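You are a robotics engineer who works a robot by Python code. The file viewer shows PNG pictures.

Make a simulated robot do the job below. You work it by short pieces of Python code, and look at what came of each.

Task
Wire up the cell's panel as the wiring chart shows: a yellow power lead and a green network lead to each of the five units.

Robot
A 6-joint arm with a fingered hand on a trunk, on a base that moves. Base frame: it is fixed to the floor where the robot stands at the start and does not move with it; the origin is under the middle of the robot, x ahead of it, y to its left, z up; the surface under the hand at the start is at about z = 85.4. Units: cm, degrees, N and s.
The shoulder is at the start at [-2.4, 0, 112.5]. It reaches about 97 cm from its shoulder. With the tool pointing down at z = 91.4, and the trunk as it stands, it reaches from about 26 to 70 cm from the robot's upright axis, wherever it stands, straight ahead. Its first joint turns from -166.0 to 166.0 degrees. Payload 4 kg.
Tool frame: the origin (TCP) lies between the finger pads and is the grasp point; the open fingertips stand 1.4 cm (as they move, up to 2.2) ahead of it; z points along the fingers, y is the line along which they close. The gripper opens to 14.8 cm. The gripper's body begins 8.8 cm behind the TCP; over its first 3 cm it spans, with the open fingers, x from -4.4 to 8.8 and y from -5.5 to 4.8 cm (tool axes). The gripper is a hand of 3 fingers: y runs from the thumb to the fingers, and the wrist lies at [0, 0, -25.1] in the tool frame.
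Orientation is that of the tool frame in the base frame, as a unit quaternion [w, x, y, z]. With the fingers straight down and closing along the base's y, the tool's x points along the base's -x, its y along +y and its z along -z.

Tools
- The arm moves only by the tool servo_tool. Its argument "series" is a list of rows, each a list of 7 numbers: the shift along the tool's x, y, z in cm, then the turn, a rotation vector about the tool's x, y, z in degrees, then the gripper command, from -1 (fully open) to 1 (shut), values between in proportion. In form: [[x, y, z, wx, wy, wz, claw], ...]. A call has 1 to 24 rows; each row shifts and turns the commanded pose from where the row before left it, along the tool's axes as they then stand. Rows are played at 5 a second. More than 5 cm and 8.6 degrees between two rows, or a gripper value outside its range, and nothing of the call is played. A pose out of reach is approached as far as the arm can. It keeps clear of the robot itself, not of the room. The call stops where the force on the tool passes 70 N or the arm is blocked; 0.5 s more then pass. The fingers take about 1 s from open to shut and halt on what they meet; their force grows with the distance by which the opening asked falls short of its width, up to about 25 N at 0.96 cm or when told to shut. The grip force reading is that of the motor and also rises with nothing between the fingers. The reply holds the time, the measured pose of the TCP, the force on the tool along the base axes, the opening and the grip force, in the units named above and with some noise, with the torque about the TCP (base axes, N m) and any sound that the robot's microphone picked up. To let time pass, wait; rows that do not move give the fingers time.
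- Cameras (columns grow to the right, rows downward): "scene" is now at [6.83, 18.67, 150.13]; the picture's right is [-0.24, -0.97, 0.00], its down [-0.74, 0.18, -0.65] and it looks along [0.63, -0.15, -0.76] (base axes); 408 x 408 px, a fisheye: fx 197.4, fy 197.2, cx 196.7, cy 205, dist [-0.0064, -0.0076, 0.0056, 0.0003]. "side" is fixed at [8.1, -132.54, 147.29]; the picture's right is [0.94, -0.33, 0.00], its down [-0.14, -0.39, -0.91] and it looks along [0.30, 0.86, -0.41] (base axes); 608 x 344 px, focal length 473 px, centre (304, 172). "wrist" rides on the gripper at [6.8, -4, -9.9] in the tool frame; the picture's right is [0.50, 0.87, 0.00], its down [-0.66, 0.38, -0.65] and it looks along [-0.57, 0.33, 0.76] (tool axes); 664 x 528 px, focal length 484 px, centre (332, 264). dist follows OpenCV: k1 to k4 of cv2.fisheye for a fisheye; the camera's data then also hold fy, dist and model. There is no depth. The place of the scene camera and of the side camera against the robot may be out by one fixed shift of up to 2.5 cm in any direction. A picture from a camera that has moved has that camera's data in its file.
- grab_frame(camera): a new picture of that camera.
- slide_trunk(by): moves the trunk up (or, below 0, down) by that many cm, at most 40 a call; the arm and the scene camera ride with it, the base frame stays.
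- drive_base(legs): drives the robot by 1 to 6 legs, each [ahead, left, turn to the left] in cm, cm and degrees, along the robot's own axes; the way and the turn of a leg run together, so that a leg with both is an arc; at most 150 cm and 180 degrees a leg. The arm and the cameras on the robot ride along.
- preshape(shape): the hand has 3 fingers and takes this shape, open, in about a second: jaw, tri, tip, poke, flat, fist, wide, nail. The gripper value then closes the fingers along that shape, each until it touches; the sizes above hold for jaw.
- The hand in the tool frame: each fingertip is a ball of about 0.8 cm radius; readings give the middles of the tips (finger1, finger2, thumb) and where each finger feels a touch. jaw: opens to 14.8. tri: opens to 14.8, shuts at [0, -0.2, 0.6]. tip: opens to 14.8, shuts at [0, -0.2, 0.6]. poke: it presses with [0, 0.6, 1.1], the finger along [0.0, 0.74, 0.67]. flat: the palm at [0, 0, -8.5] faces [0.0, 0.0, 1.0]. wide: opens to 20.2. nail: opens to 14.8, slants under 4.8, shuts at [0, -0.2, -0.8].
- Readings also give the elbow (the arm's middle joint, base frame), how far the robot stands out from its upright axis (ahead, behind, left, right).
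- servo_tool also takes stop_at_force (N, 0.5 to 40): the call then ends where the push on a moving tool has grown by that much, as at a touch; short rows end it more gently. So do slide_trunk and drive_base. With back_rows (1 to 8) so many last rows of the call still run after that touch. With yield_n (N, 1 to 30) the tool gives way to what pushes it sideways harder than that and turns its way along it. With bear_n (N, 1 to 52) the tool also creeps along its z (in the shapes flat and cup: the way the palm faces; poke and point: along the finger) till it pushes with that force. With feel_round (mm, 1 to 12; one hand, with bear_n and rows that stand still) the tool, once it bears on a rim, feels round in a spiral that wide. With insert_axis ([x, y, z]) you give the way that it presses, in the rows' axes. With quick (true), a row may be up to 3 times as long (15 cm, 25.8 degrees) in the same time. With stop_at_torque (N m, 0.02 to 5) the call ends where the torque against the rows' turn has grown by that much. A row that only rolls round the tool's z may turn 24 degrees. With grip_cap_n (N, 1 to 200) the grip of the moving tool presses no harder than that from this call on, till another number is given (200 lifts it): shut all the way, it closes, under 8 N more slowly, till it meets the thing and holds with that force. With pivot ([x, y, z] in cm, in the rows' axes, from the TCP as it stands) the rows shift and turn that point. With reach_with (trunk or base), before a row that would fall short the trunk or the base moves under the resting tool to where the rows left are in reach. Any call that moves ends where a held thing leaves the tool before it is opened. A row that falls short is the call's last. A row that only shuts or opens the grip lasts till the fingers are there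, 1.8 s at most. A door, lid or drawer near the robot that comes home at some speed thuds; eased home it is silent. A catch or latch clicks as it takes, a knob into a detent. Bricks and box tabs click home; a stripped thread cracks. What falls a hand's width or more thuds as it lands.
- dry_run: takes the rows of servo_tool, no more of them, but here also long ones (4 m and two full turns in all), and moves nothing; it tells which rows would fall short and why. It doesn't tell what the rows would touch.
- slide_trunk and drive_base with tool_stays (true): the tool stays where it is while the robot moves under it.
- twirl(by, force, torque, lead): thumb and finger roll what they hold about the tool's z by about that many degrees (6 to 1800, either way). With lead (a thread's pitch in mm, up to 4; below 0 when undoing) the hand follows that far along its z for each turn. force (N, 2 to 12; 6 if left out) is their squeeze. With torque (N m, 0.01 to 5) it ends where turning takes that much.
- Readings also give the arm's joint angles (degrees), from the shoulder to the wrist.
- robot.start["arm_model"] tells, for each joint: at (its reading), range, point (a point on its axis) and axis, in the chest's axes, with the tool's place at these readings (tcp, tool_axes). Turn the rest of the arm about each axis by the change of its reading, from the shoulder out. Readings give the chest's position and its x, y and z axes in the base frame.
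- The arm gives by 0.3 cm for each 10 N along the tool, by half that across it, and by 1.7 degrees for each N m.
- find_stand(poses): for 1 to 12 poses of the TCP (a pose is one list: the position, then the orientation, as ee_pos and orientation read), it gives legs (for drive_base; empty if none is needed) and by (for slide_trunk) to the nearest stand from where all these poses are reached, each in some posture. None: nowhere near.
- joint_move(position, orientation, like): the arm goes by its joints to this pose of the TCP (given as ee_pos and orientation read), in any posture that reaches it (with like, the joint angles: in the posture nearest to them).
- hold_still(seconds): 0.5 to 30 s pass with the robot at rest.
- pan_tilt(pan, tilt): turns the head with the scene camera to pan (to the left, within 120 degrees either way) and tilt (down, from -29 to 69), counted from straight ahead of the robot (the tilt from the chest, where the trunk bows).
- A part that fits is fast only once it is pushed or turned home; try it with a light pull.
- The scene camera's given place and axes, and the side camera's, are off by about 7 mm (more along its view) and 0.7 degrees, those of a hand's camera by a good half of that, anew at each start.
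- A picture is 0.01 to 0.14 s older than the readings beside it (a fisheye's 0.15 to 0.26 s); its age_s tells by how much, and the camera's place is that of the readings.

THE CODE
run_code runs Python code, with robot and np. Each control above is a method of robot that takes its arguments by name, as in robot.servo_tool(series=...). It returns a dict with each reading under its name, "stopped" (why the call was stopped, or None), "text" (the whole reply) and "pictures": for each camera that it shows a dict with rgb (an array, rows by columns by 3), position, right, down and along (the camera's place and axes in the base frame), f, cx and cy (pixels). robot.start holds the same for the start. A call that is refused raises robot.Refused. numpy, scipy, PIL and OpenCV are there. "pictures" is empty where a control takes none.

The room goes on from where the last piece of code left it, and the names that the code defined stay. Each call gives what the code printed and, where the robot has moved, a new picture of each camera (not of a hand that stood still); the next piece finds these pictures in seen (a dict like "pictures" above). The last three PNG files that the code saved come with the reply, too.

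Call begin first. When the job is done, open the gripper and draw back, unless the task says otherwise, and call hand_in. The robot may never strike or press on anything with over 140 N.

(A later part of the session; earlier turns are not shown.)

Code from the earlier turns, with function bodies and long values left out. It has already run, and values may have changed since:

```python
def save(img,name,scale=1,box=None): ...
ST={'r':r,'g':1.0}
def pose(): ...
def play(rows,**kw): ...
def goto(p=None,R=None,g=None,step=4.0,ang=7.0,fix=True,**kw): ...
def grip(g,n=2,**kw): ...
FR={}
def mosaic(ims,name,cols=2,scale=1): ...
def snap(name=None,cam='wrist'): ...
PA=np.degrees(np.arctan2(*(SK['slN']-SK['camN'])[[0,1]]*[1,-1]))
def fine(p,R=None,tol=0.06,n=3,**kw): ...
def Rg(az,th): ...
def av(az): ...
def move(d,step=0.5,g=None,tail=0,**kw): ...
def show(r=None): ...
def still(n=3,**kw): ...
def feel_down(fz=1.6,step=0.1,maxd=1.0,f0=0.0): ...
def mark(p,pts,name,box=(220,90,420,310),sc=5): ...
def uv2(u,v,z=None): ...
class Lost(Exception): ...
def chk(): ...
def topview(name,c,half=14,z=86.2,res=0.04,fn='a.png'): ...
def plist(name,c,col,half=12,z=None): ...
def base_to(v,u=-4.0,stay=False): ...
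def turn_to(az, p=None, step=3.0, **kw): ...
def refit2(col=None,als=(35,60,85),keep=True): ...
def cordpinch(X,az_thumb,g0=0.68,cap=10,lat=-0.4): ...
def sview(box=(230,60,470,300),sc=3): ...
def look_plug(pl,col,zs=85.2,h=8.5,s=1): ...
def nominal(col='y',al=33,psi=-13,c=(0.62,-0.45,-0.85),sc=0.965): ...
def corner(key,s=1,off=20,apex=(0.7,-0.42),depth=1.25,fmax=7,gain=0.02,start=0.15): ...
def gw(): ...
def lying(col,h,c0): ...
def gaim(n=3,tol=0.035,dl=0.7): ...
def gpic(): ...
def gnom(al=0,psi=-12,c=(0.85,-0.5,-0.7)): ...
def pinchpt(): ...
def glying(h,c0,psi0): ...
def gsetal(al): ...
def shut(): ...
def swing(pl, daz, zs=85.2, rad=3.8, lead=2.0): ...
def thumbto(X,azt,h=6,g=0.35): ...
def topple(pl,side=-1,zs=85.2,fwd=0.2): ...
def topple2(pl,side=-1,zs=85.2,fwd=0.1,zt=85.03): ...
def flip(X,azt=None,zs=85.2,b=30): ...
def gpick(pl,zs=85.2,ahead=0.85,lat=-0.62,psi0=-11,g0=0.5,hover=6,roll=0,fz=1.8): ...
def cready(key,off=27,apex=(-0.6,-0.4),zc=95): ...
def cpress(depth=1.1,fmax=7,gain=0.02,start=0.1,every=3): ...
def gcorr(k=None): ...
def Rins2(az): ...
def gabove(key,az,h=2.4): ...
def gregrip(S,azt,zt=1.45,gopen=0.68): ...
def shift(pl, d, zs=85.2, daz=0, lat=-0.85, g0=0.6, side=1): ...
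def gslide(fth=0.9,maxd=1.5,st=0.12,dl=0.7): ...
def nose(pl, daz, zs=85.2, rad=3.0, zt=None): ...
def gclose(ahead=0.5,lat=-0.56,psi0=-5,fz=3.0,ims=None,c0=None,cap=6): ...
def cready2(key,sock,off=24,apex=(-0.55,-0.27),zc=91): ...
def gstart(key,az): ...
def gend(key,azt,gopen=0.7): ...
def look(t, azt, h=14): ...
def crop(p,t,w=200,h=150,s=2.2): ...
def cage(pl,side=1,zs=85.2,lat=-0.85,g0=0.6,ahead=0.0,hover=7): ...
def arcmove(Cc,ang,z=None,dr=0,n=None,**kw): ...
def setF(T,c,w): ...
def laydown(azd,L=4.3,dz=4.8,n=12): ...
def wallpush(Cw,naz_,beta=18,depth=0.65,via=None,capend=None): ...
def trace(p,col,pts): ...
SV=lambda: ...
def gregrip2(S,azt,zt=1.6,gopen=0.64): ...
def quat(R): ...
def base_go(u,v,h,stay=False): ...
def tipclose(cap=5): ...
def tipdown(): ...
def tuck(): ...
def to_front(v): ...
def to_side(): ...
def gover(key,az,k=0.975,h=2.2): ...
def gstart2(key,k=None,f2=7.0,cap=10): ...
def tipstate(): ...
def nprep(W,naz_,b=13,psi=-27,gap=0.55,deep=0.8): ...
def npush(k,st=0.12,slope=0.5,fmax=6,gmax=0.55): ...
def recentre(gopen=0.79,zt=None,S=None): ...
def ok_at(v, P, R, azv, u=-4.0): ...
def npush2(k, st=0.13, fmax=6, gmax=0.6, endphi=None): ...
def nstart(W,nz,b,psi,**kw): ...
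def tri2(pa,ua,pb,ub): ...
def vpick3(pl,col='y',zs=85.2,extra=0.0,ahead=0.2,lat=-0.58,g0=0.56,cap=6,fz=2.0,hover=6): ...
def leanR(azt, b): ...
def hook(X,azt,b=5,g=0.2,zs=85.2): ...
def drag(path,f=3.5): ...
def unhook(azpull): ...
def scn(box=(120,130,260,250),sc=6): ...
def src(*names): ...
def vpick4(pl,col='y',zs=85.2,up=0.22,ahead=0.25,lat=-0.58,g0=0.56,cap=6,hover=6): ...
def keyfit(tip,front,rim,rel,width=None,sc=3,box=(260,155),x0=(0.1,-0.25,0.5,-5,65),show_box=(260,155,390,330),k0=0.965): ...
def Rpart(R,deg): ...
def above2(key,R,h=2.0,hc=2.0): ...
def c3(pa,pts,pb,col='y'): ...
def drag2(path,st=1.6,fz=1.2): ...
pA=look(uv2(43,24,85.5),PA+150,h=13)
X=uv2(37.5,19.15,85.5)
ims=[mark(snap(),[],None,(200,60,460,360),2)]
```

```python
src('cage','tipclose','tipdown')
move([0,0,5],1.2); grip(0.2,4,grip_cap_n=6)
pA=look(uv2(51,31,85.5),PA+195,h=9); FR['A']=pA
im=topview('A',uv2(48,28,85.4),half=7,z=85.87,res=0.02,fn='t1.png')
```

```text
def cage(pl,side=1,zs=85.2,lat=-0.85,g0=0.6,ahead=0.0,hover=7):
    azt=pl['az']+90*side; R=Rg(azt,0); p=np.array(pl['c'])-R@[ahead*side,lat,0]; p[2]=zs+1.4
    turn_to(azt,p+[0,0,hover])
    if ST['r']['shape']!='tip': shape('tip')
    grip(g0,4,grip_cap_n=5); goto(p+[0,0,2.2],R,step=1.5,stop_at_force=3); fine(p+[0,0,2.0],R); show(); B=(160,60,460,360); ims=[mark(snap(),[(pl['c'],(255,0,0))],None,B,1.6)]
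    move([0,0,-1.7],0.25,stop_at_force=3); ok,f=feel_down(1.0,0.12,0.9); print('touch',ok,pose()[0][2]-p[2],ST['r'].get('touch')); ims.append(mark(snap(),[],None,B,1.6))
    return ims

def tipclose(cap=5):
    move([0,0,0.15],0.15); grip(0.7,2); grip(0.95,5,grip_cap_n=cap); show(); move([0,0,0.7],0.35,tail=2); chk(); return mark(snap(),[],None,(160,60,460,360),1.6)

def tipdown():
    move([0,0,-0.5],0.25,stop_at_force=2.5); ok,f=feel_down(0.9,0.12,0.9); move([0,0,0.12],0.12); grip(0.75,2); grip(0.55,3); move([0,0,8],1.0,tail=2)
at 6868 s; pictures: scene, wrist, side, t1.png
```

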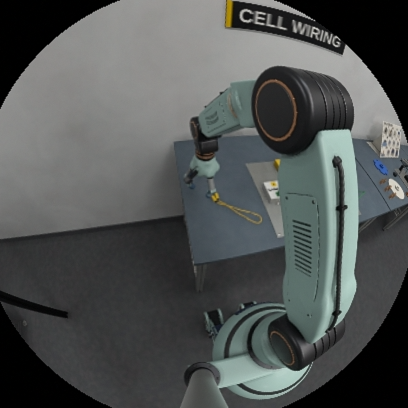

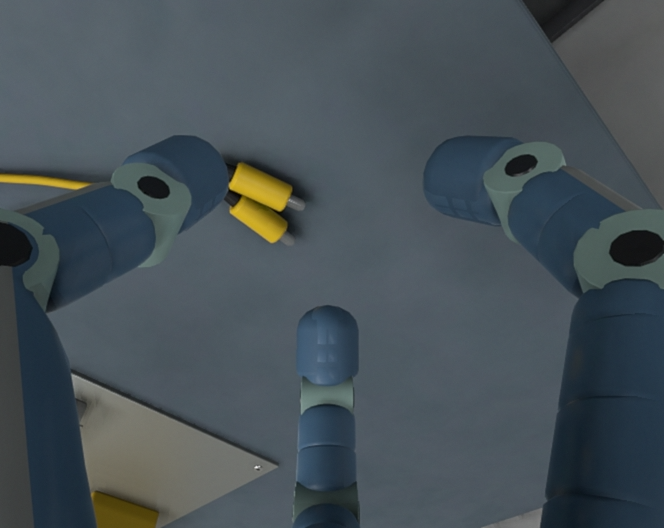

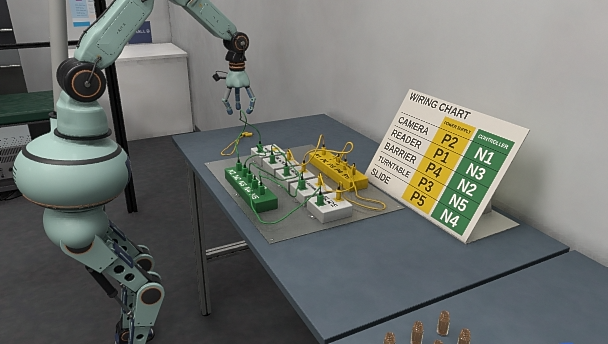

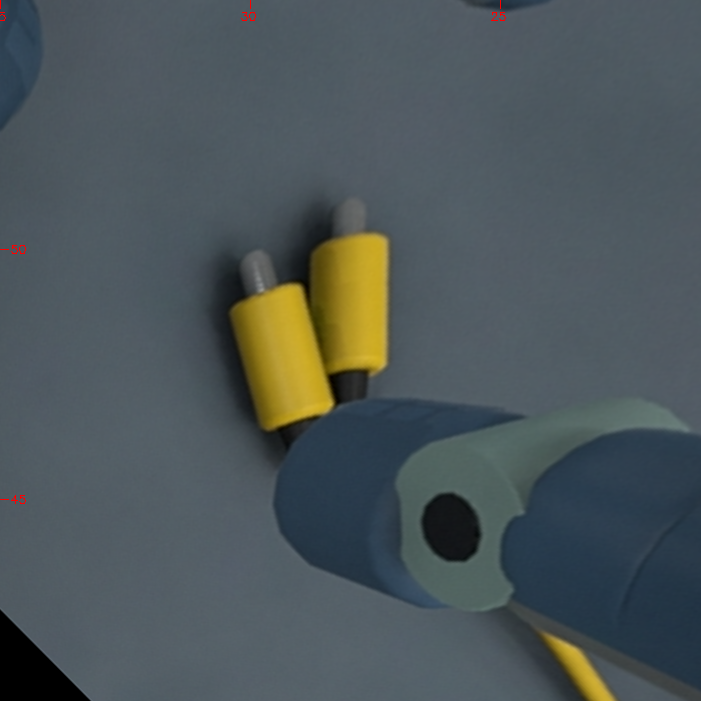

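```python
ims=hook(uv2(51.4,29.55),PA+180,b=5,g=0.2); ST['zh']=max(ST['zh']+0.2,86.05)
JB=np.array([45.7,28.8])
ok=drag2([(51.0,28.0,180),(50.6,27.2,180),(49.7,28.3,180)],st=0.8,fz=3); ims.append(mark(snap(),[],None,(0,20,380,360),1.3)); print(ok)
ok=drag2([(JB[0]+3.5*np.cos(np.radians(a)),JB[1]+3.5*np.sin(np.radians(a)),180+a*0.3) for a in (0,12,24,36,46)],st=0.8,fz=3); ims.append(mark(snap(),[],None,(0,20,380,360),1.3)); print(ok)
mosaic(ims[1:],'a.png',3)
move(av(PA-25)*0.6,0.3); move([0,0,7],1.2,tail=1)
pA=look(uv2(47,28,85.5),PA+150,h=10); FR['A']=pA
im=topview('A',uv2(46,26,85.4),half=9,z=85.87,res=0.025,fn='t1.png')
```

```text
touch True 85.784484692463 [None, None, [-0.03, -4.18, 1.54]]
0.1 0.1 0.1 -0.2 0.4 -0.3 -0.3 85.85
True
-0.1 1.7 0.1 -0.1 3.5 85.862
True
at 6896 s; pictures: scene, wrist, side, a.png, t1.png
```

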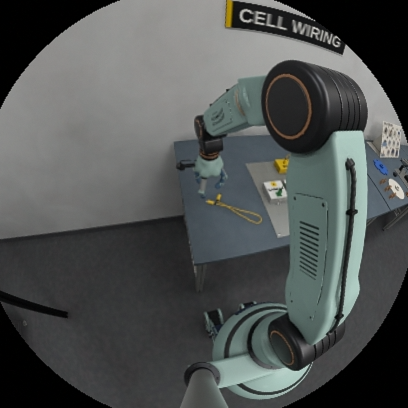

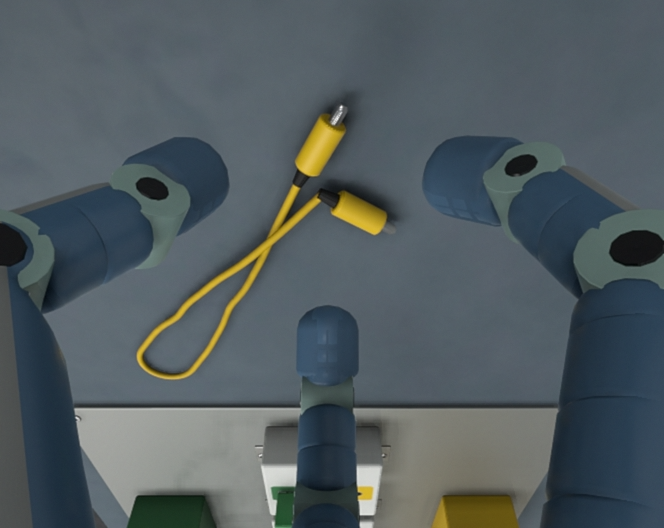

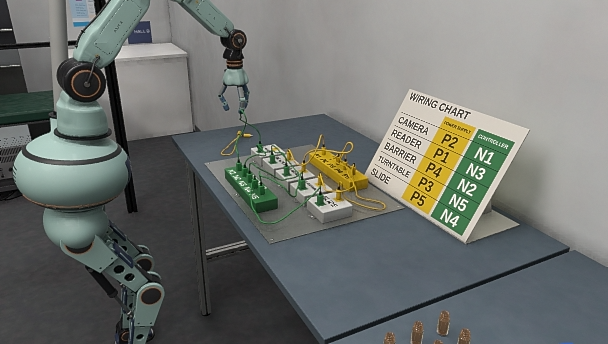

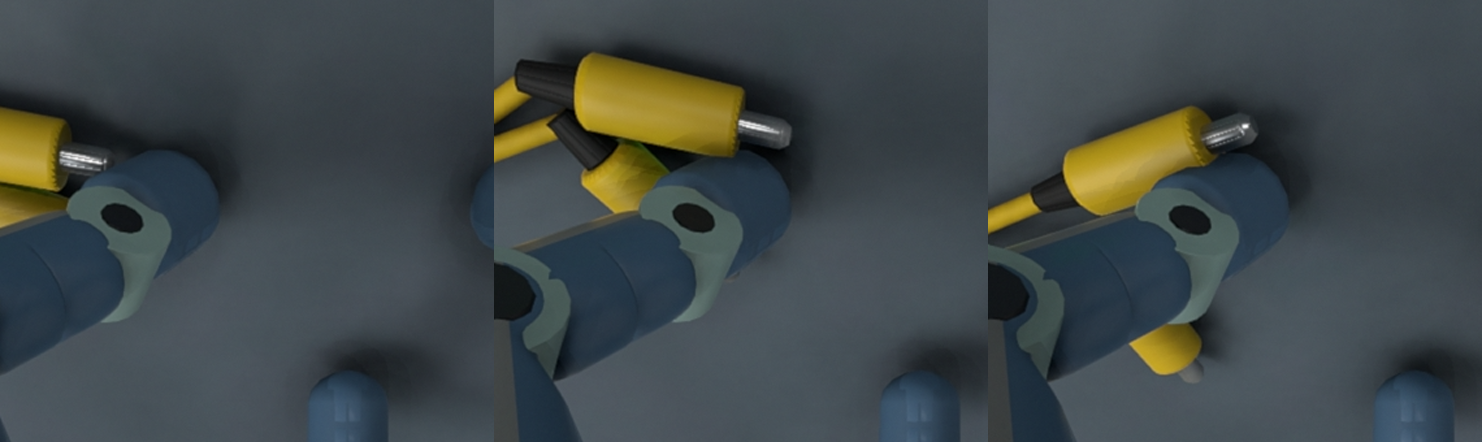

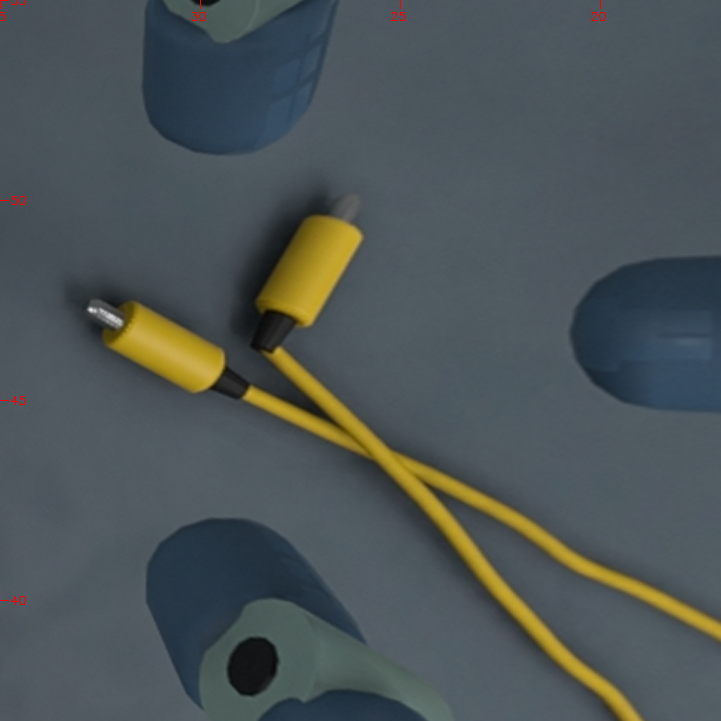

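```python
L=plist('A',uv2(47.5,29,85.9),'y',half=5)
A=dict(c=uv2(48.3,27.25,85.87),az=PA-32)
ims=cage(A,side=-1,lat=-0.65,g0=0.6); mosaic(ims,'a.png',2); show()
```

```text
plug [48.33 27.25] az -25.3 2.78 1.49
  plug [46.24 30.77] az 69.9 2.79 1.33
6905.2 ee [44.52, 33.98, 88.85] F [0.0, -0.1, 0.7] w 2.87 gf 0.0 tips [[1.95, 1.11, 0.67], [-2.04, 1.21, 0.6], [-0.01, -2.19, 0.6]] touch None
touch True -0.060000000000002274 [None, [-1.79, 1.12, 1.57], [-0.08, -2.41, 1.55]]
6912.4 ee [44.47, 34.02, 86.54] F [0.72, -0.39, 2.35] w 2.97 gf 0.1 tips [[2.01, 1.09, 0.6], [-1.9, 1.16, 0.61], [-0.01, -2.19, 0.6]] touch [None, [-1.79, 1.12, 1.57], [-0.08, -2.41, 1.55]]
at 6913 s; pictures: scene, wrist, side, a.png
```

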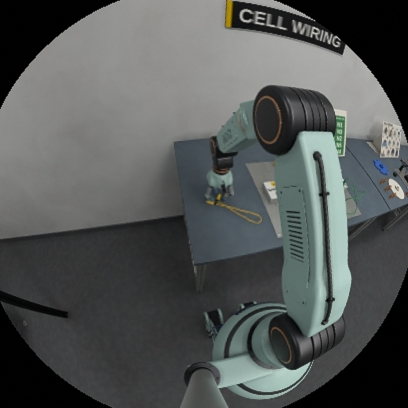

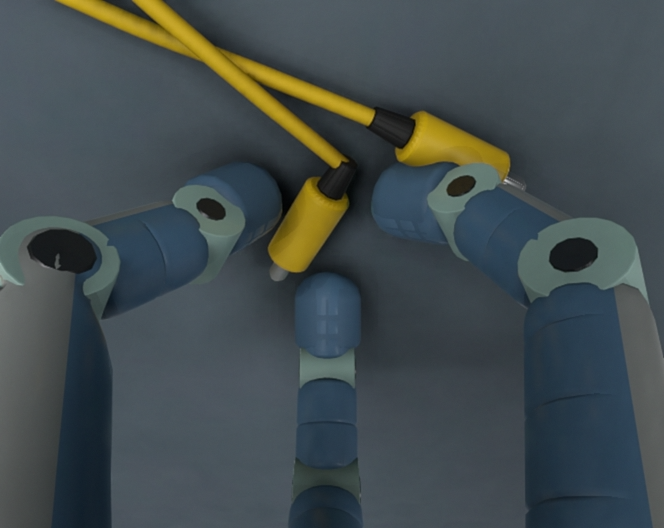

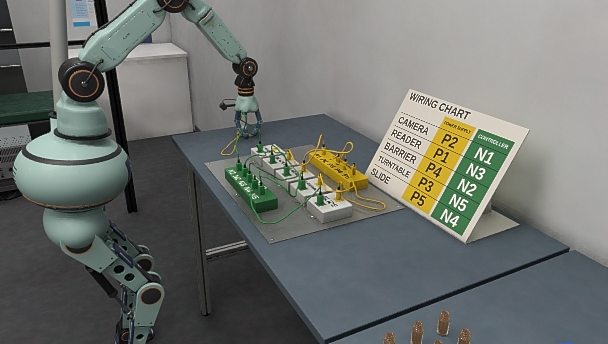

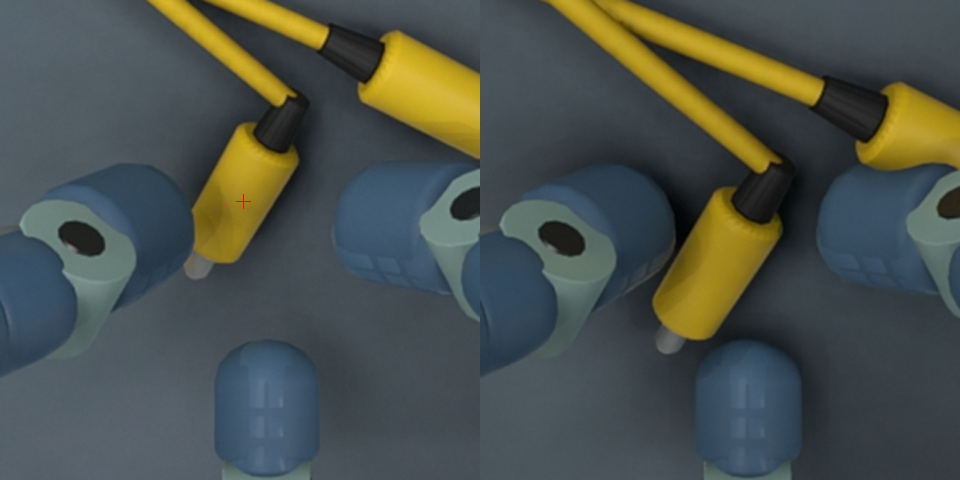

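```python
im=tipclose(5); move([0,0,1.6],0.4,tail=1); chk()
z=pose()[0][2]; Jt=np.array([2.2,-0.6,0]); U0=np.array([36.5,13.5]); ims=[im]
for k,a in enumerate(np.linspace(56.5,112,7)[1:]):
    Rk=Rg(PA+238+100*(k+1)/6,0); J=uv2(*(U0+17.9*np.array([np.cos(np.radians(a)),np.sin(np.radians(a))])),z-(1.4 if k>=4 else 0))
    r=goto(J-Rk@Jt,Rk,step=0.9,ang=5,stop_at_force=3); chk()
    if k in(1,5): ims.append(mark(snap(),[],None,(160,0,460,300),1.6))
    if r['stopped']: break
show(); mosaic(ims,'a.png',3); save(scn((140,120,300,270),5),'c.png')
```

```text
6915.5 ee [44.46, 33.93, 86.57] F [-0.3, -0.1, 0.55] w 2.14 gf 5.3 tips [[1.07, 0.78, 0.27], [-0.98, 0.67, 0.36], [0.0, -1.73, 0.48]] touch [[1.11, 0.03, 0.62], [-0.95, -0.01, 0.62], [0.01, -1.11, 0.77]]
goto err 0.3203621154433982 0.1852432442606238
6929.0 ee [25.49, 35.94, 87.5] F [0.0, 0.6, -0.1] w 1.93 gf 5.0 tips [[0.94, 0.65, 0.27], [-0.8, 0.68, 0.33], [0.0, -1.73, 0.48]] touch [[0.89, 0.13, 0.78], [-0.85, 0.05, 0.82], [-0.04, -1.09, 0.64]]
at 6929 s; pictures: scene, wrist, side, a.png, c.png
```

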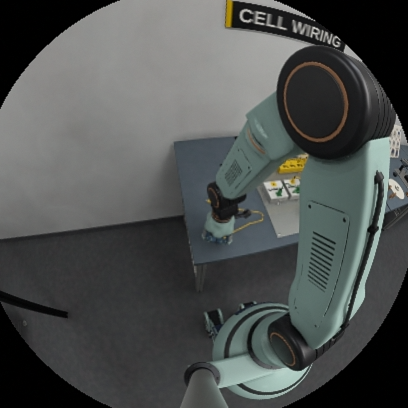

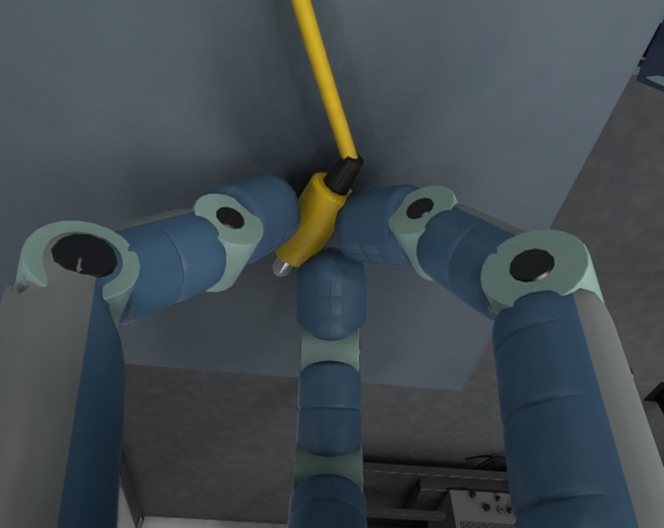

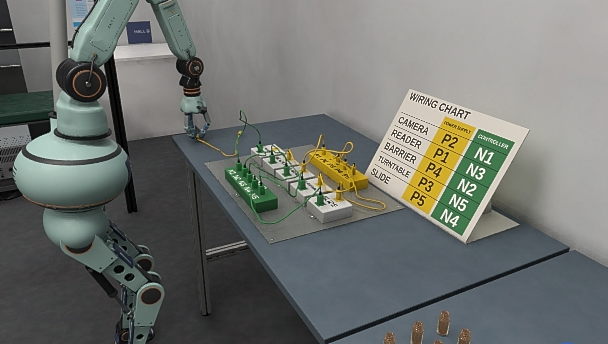

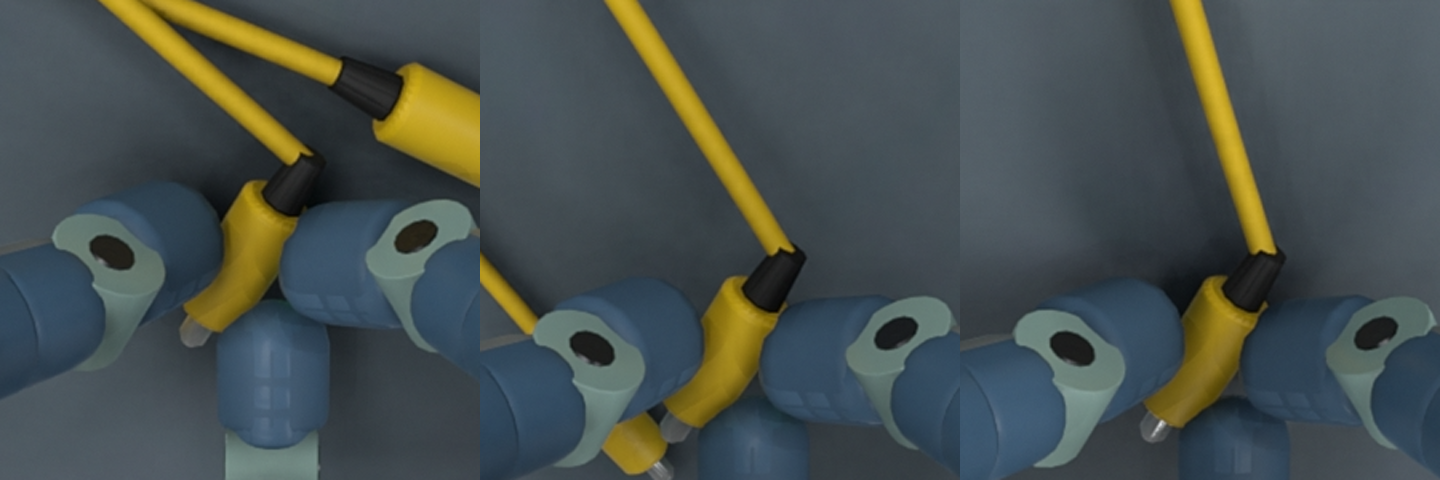

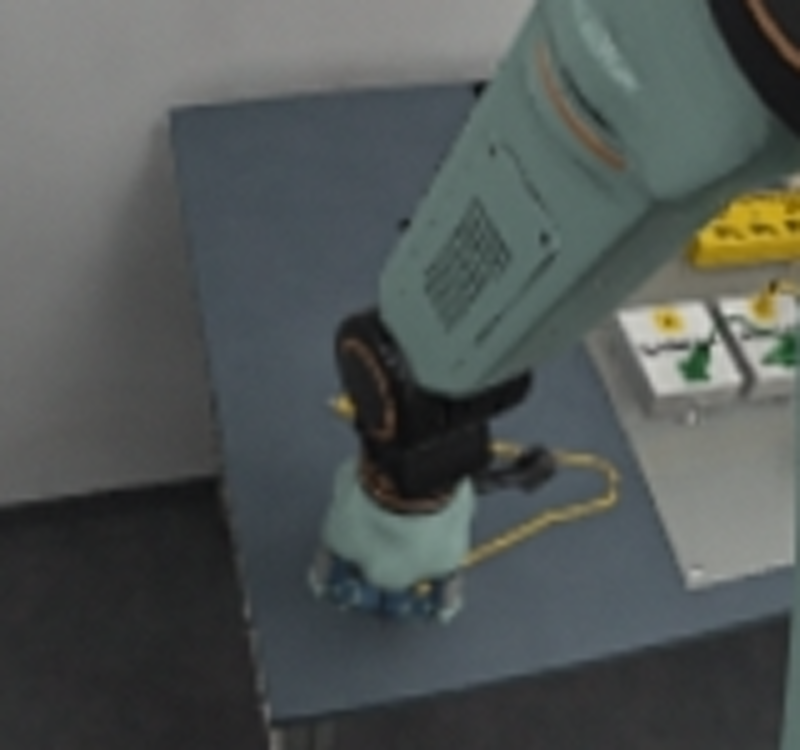

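```python
tipdown(); grip(0.2,3)
turn_to(PA+240,uv2(38,28,98)); 
pA=look(uv2(41,24,85.5),PA+150,h=15); FR['A']=pA
im=topview('A',uv2(40,23,85.4),half=14,z=85.6,res=0.035,fn='t1.png'); L=plist('A',uv2(40,28,85.9),'y',half=13)
```

```text
plug [46.5  30.63] az 69.7 2.77 1.4
  plug [30.41 31.88] az 78.6 2.84 1.34
at 6946 s; pictures: scene, wrist, side, t1.png
```

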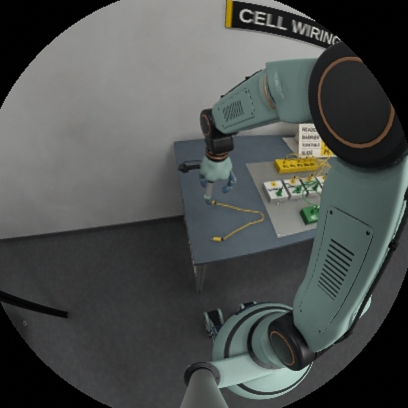

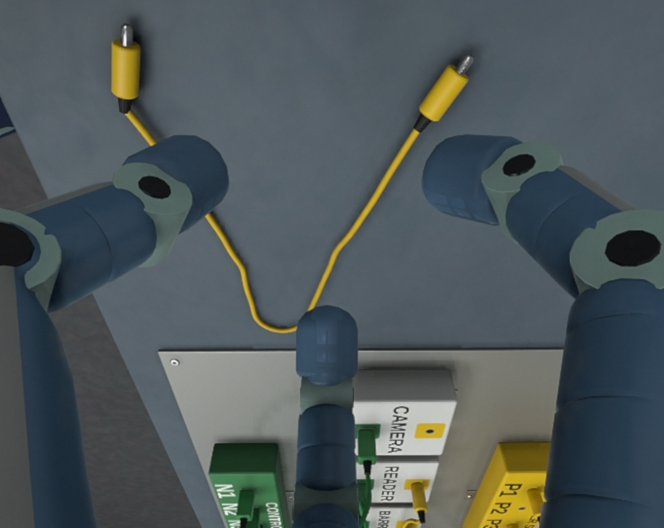

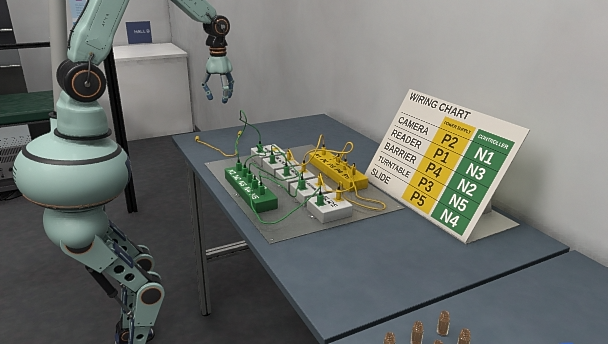

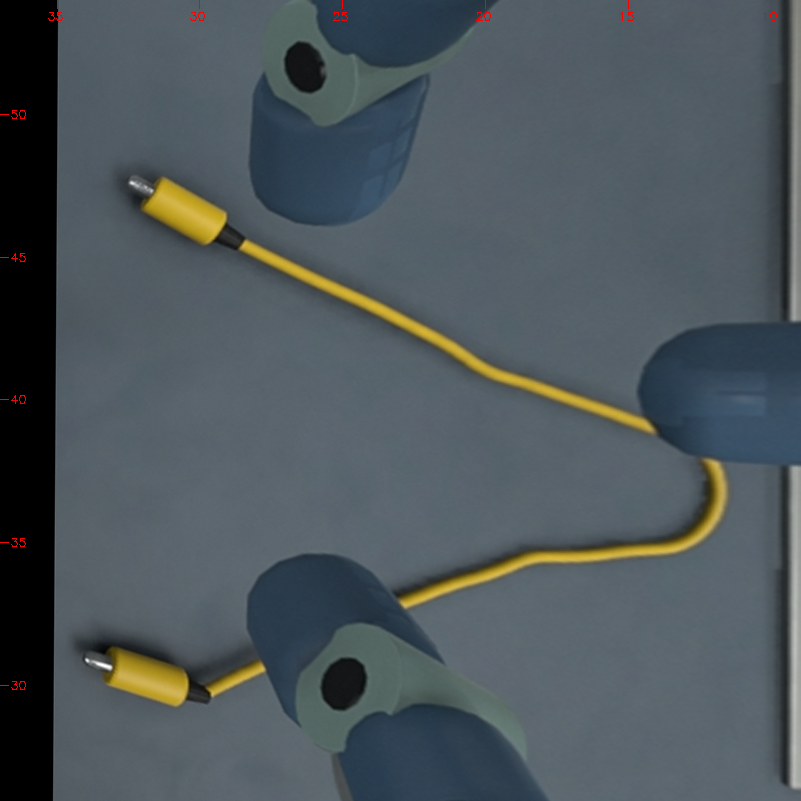

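```python
def pickpre(pl,ahead=0.12,lat=-0.58,zs=85.2,g0=0.56,hover=6):
    R=Rg(pl['az']+90,0); grip(g0,3,grip_cap_n=6) if abs(ST['g']-g0)>0.045 else None
    pg=np.array(pl['c'])-R@[ahead,lat,0]; pg[2]=zs
    goto(pg+[0,0,hover],R); r=goto(pg+[0,0,2.0],R,step=1.5,stop_at_force=4)
    if r['stopped']: raise Lost('stopped')
    fine(pg+[0,0,2.0],R); r=move([0,0,-1.6],0.4,stop_at_force=3)
    ok,f=feel_down(1.0,0.12,1.2); z0=pose()[0][2]; print('touch at',round(z0,2),f)
    if not ok or abs(z0-zs+0.15)>0.45: show(); raise Lost('odd touch')
    move([0,0,0.35],0.3,tail=3)
    for i in range(3):
        ct,psi,rms,im=lying('y',pose()[0][2]-85.05,(ahead,lat)); e=np.array([ct[0]-ahead,ct[1]-lat,0])
        if rms>0.3 or np.linalg.norm(e)>0.9 or abs(psi)>15: mosaic([im],'pick.png',1); raise Lost('lying fit')
        if np.linalg.norm(e)<0.08 and abs(psi)<3 or i==2: break
        play([[float(e[0]),float(e[1]),0,0,0,float(np.clip(psi,-8,8)) if abs(psi)>2 else 0,ST['g']]]+[[0,0,0,0,0,0,ST['g']]]*2)
    show(); return im
def pickclose(zt=85.22,ahead=0.12,lat=-0.58):
    for i in range(5):
        z=pose()[0][2]
        if abs(z-zt)<0.08: break
        move([0,0,np.clip((zt-z)*0.6,-0.1,0.1)],0.1,tail=3); print(pose()[0][2],end=' ')
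    grip(1.0,6,grip_cap_n=6); show(); ims=[mark(snap(),[],None,(240,140,420,340),2)]
    move([0,0,0.8],0.4,tail=2); grip(1.0,3,grip_cap_n=7); grip(1.0,1,grip_cap_n=6); show()
    ct,psi,rms,im=lying('y',0.17,(ahead,lat)); ims.append(im); return ims
B=L[0]; q=look_plug(B,'y',85.2); i0=pickpre(q,ahead=0.14); ims=pickclose(); mosaic([i0]+ims,'pick.png',3); chk()
```

```text
plug [46.57 30.84] az 69.2 2.78 1.31 moved [0.04 0.21]
touch at 84.95 [0.36 0.3  1.8 ]
lying c [ 0.25 -0.58 -0.52] psi 1.6 k 0.952 rms 0.19
lying c [ 0.13 -0.54 -0.48] psi 1.5 k 0.956 rms 0.19
6965.8 ee [42.6, 36.58, 85.26] F [-0.2, 0.16, 0.26] w 3.02 gf 0.0 tips [[1.97, 1.16, -0.83], [-2.02, 1.18, -0.78], [0.06, -2.29, -0.79]] touch None
6968.0 ee [42.6, 36.58, 85.25] F [0.18, 0.04, 0.2] w 1.59 gf 5.6 tips [[0.94, 0.77, -0.98], [-0.99, 0.77, -1.08], [0.0, -1.62, -0.86]] touch [[0.87, 0.12, -0.39], [-0.79, 0.11, -0.46], [0.05, -1.11, -0.73]]
6969.9 ee [42.61, 36.49, 85.95] F [0.37, 0.32, -0.91] w 1.29 gf 6.6 tips [[0.73, 0.72, -0.98], [-0.8, 0.72, -1.04], [-0.02, -1.66, -0.8]] touch [[0.62, 0.09, -0.31], [-0.59, 0.17, -0.43], [-0.01, -1.19, -0.46]]
lying c [ 0.24 -0.58 -0.52] psi 2.2 k 0.958 rms 0.29
at 6970 s; pictures: scene, wrist, side, pick.png
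```

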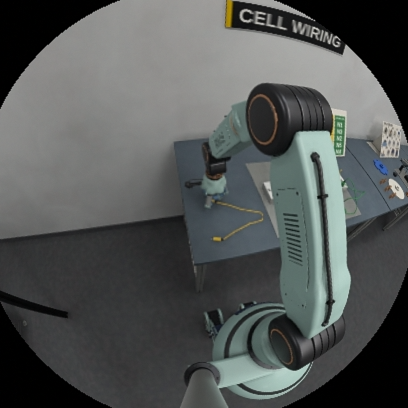

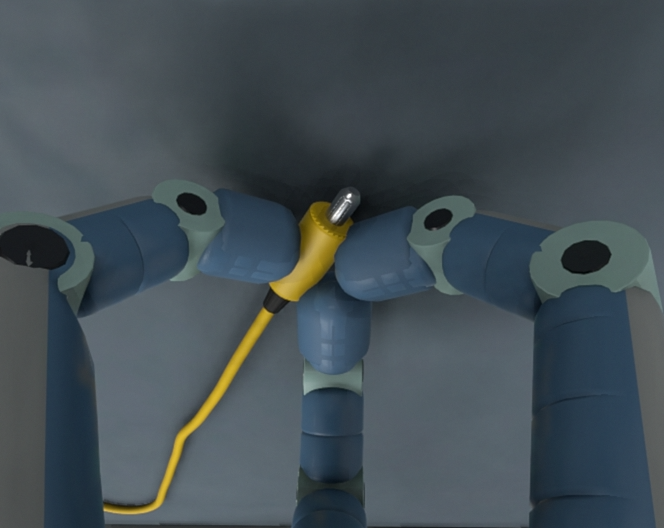

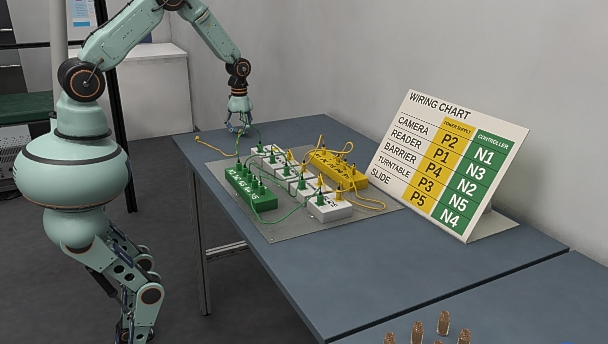

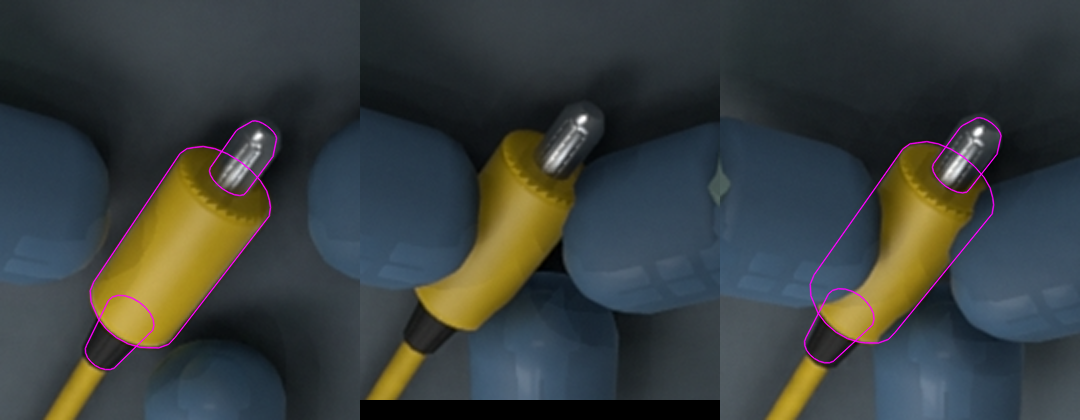

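```python
move([0,0,4.8],1.0,tail=1); chk()
base_to(10,u=-3.5,stay=True); chk()
turn_to(PA+140,uv2(53,19,91),step=1.2); chk(); ims=[snap()['rgb']]
turn_to(PA+125,uv2(58,6,91.5),step=1.2); chk(); ims.append(snap()['rgb']); show()
mosaic(ims,'a.png',2); save(scn((120,130,280,260),5),'c.png')
```

```text
base None [-3.31  9.81] 7.6 [42.61, 36.26, 90.97]
6981.2 ee [56.56, 13.74, 91.52] F [0.1, -0.1, -1.4] w 1.27 gf 6.0 tips [[0.73, 0.72, -0.98], [-0.8, 0.72, -1.04], [-0.02, -1.66, -0.8]] touch [[0.62, 0.23, -0.34], [-0.49, 0.25, -0.3], [0.03, -1.1, -0.38]]
at 6981 s; pictures: scene, wrist, side, a.png, c.png
```

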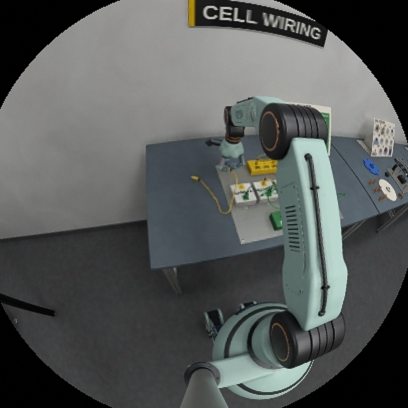

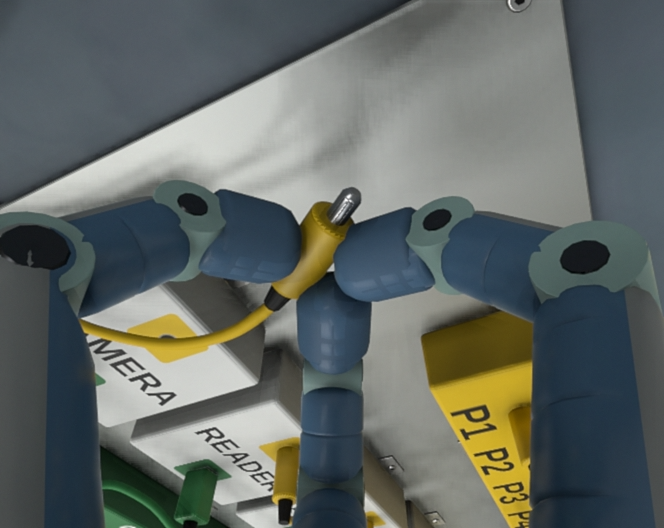

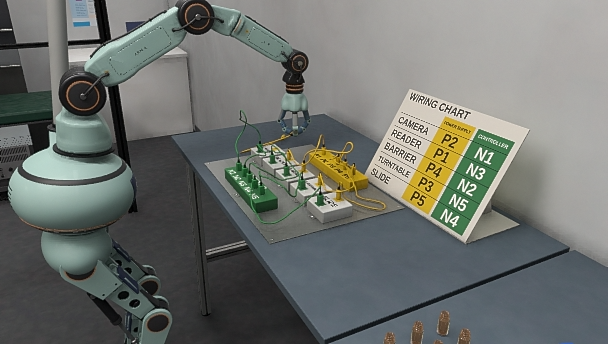

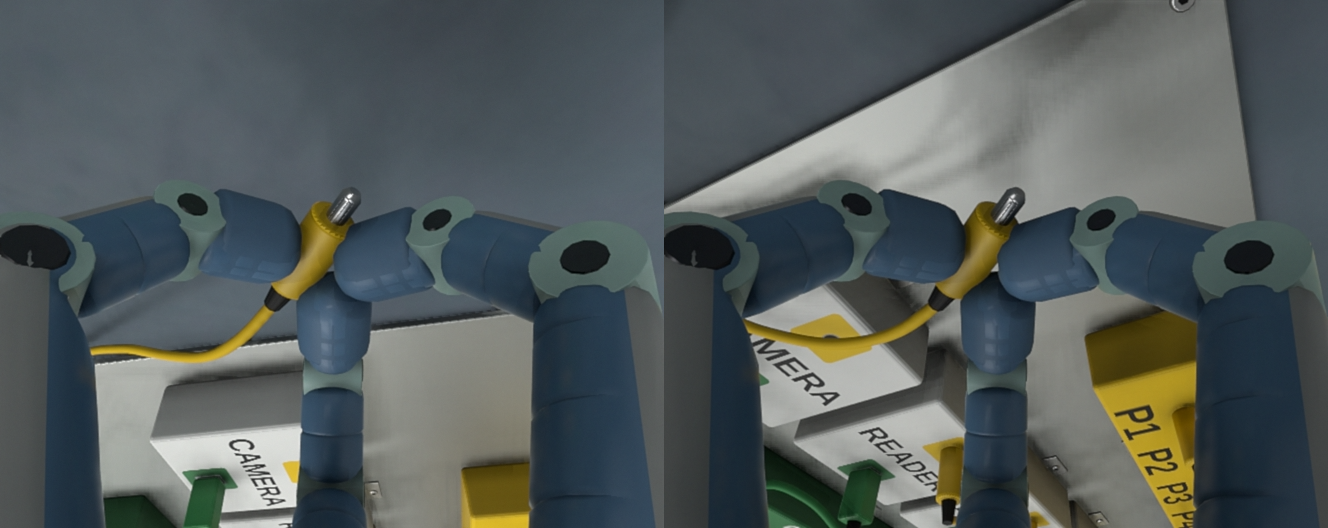

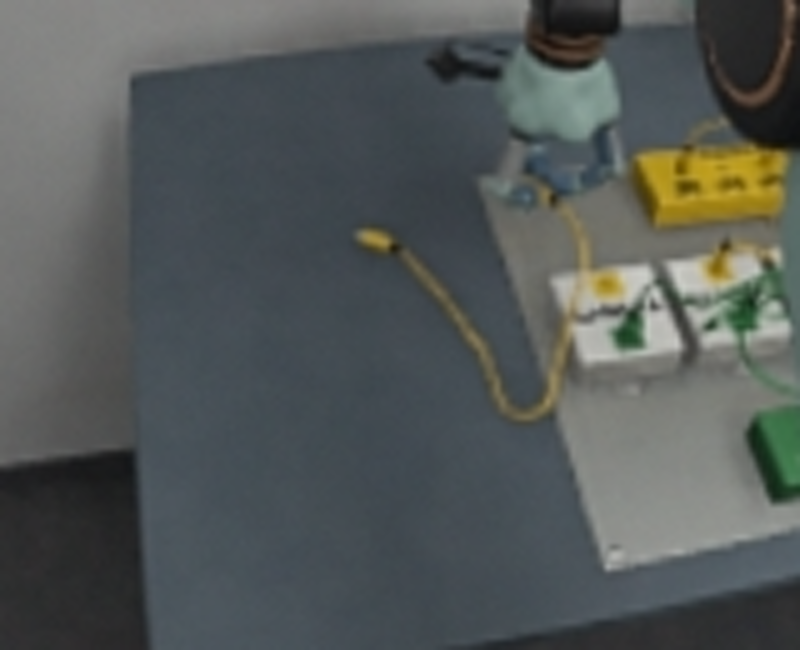

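```python
turn_to(PA+140,uv2(56,10,92),step=1.2); chk()
turn_to(PA+155,uv2(52.3,8.3,92),step=1.0); chk(); show()
save(sview((180,90,400,230),4),'b.png'); save(scn((120,130,280,260),5),'c.png')
```

```text
6984.0 ee [50.58, 15.23, 92.1] F [-0.4, 0.8, -0.8] w 1.26 gf 6.2 tips [[0.73, 0.72, -0.98], [-0.8, 0.72, -1.04], [-0.02, -1.66, -0.8]] touch [[0.59, 0.22, -0.37], [-0.58, 0.16, -0.26], [0.01, -1.03, -0.38]]
at 6984 s; pictures: scene, wrist, side, b.png, c.png
```

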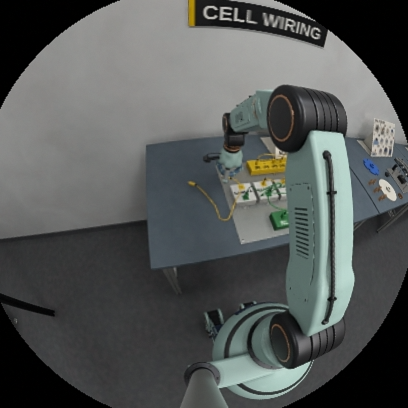

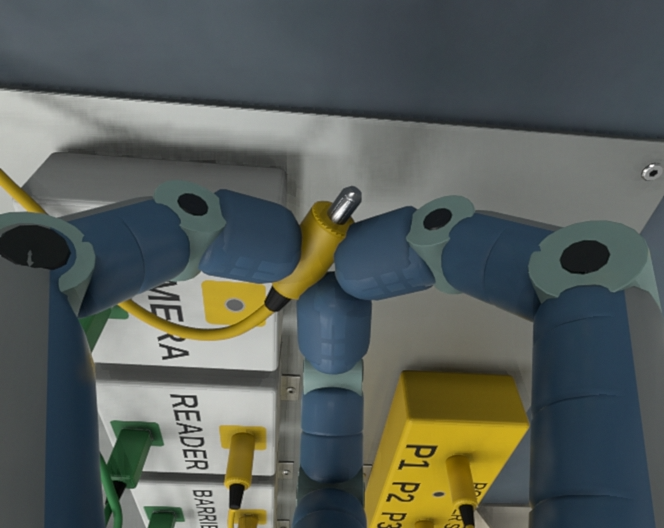

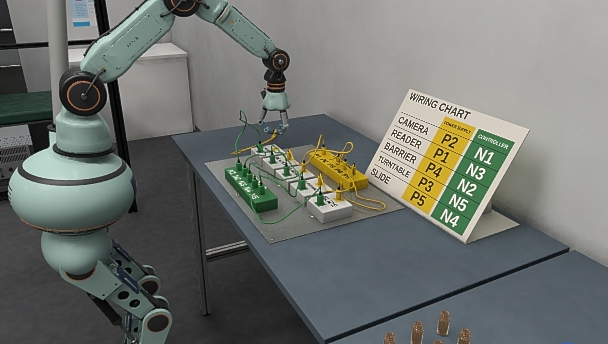

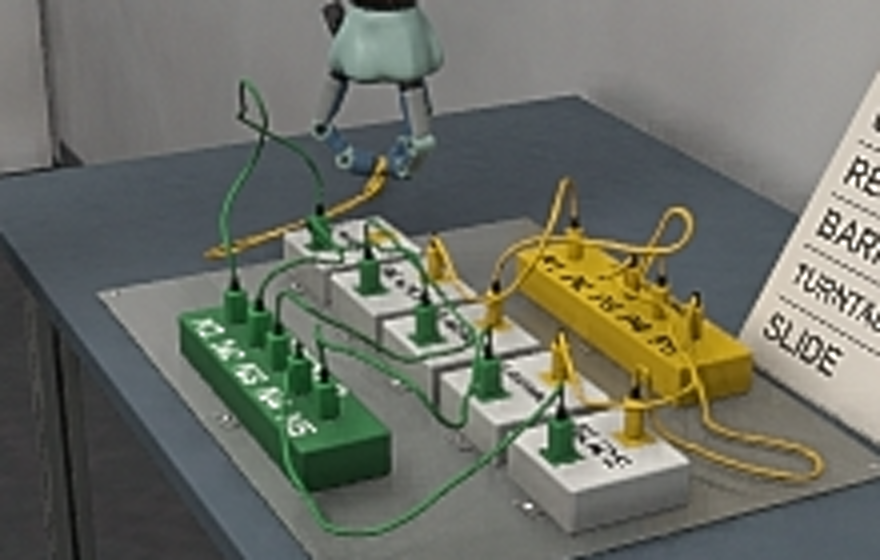

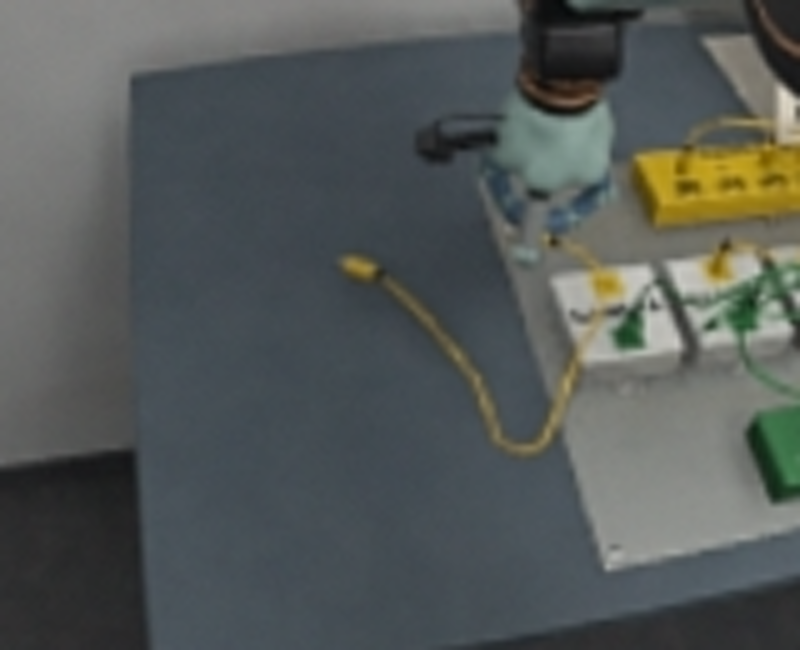

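```python
grip(1.0,2,grip_cap_n=4.5)
ims=corner('LR',s=1,off=21,apex=(0.8,-0.47),depth=1.0,start=0.6,fmax=11,gain=0.014)
mosaic(ims,'a.png',2)
```

```text
0.45:[ 1.5  0.3 -2.4] 0.40:[ 0.7 -0.4 -2.9] 0.41:[ 0.6 -0.  -4.8] 0.28:[ 1.4 -0.1 -5.9] 0.21:[ 1.2 -1.8 -6. ] 0.08:[ 2.4 -0.9 -5.7] -0.11:[ 3.7 -0.1 -7.4] -0.17:[ 4.  -1.9 -5.4] -0.58:[ 1.8 -0.6 -1. ] -0.56:[ 1.6 -0.2 -0.9] -0.84:[ 1.3 -0.  -0.2] -0.98:[ 0.7 -0.2 -0.2] -1.20:[ 0.6  0.  -0.4]
[-0.96 -0.35 -1.2 ]
7002.0 ee [50.05, 14.37, 87.56] F [0.19, 0.61, 0.38] w 1.01 gf 3.0 tips [[0.97, 0.67, -1.0], [-0.71, 0.78, -1.06], [-0.04, -1.37, -0.77]] touch [[0.63, 0.04, -0.36], [-0.42, 0.14, -0.74], [-0.07, -1.05, -0.74]]
at 7002 s; pictures: scene, wrist, side, a.png
```

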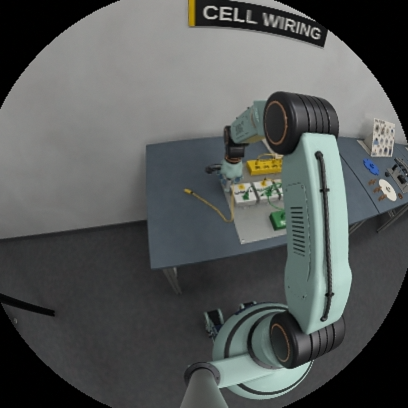

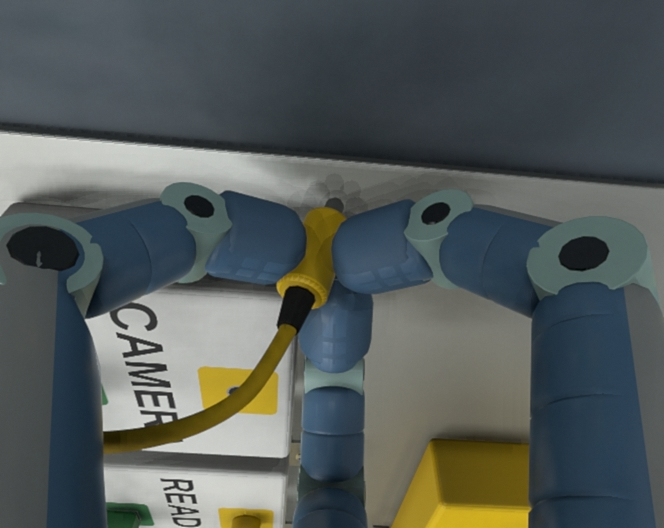

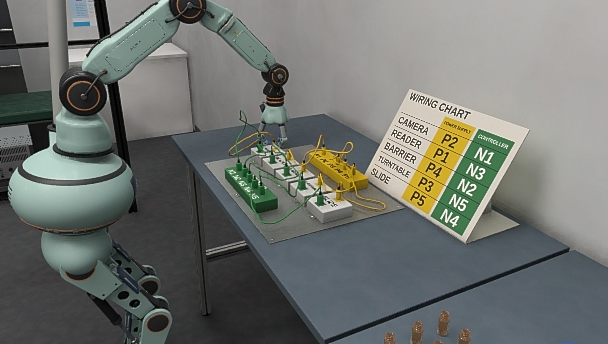

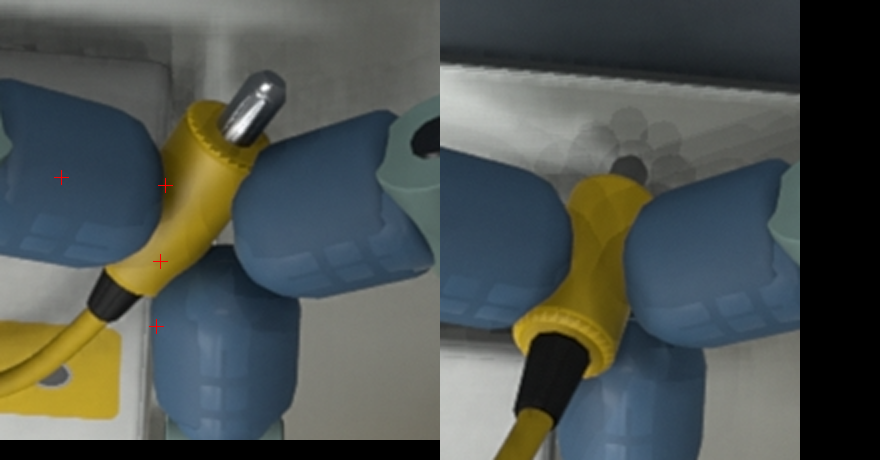

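```python
grip(1.0,3,grip_cap_n=6); show(); p0,R0=pose(); move(R0@[0.8,0.2,0]+[0,0,0.5],0.3); move([0,0,4.5],0.8,tail=2); chk()
turn_to(PA+140,uv2(56,8,92.6),step=1.0); chk(); still(2); show()
nominal(psi=10,al=68,c=(0.1,-0.3,-0.5)); i2=refit2(als=(60,80)); mosaic([i2,mark(snap(),[],None,(260,155,390,345),3)],'a.png',2)
```

```text
7002.7 ee [50.05, 14.37, 87.56] F [-0.05, 0.49, 0.13] w 0.99 gf 3.9 tips [[0.97, 0.67, -1.0], [-0.71, 0.78, -1.06], [-0.04, -1.37, -0.77]] touch [[0.52, -0.07, -0.23], [-0.45, 0.11, -0.64], [-0.11, -1.01, -0.82]]
7007.3 ee [54.47, 15.61, 92.52] F [-0.05, -0.2, -0.55] w 1.0 gf 4.3 tips [[0.97, 0.67, -1.0], [-0.78, 0.82, -1.01], [-0.04, -1.37, -0.77]] touch [[0.56, -0.06, -0.29], [-0.44, 0.12, -0.59], [-0.12, -0.91, -0.84]]
alpha 72 psi 30 rms 0.13 k 0.976 T [0.57 0.09 1.78] c [-0.02 -0.25 -0.28] gcen [ 0.02 -0.13]
at 7007 s; pictures: scene, wrist, side, a.png
```

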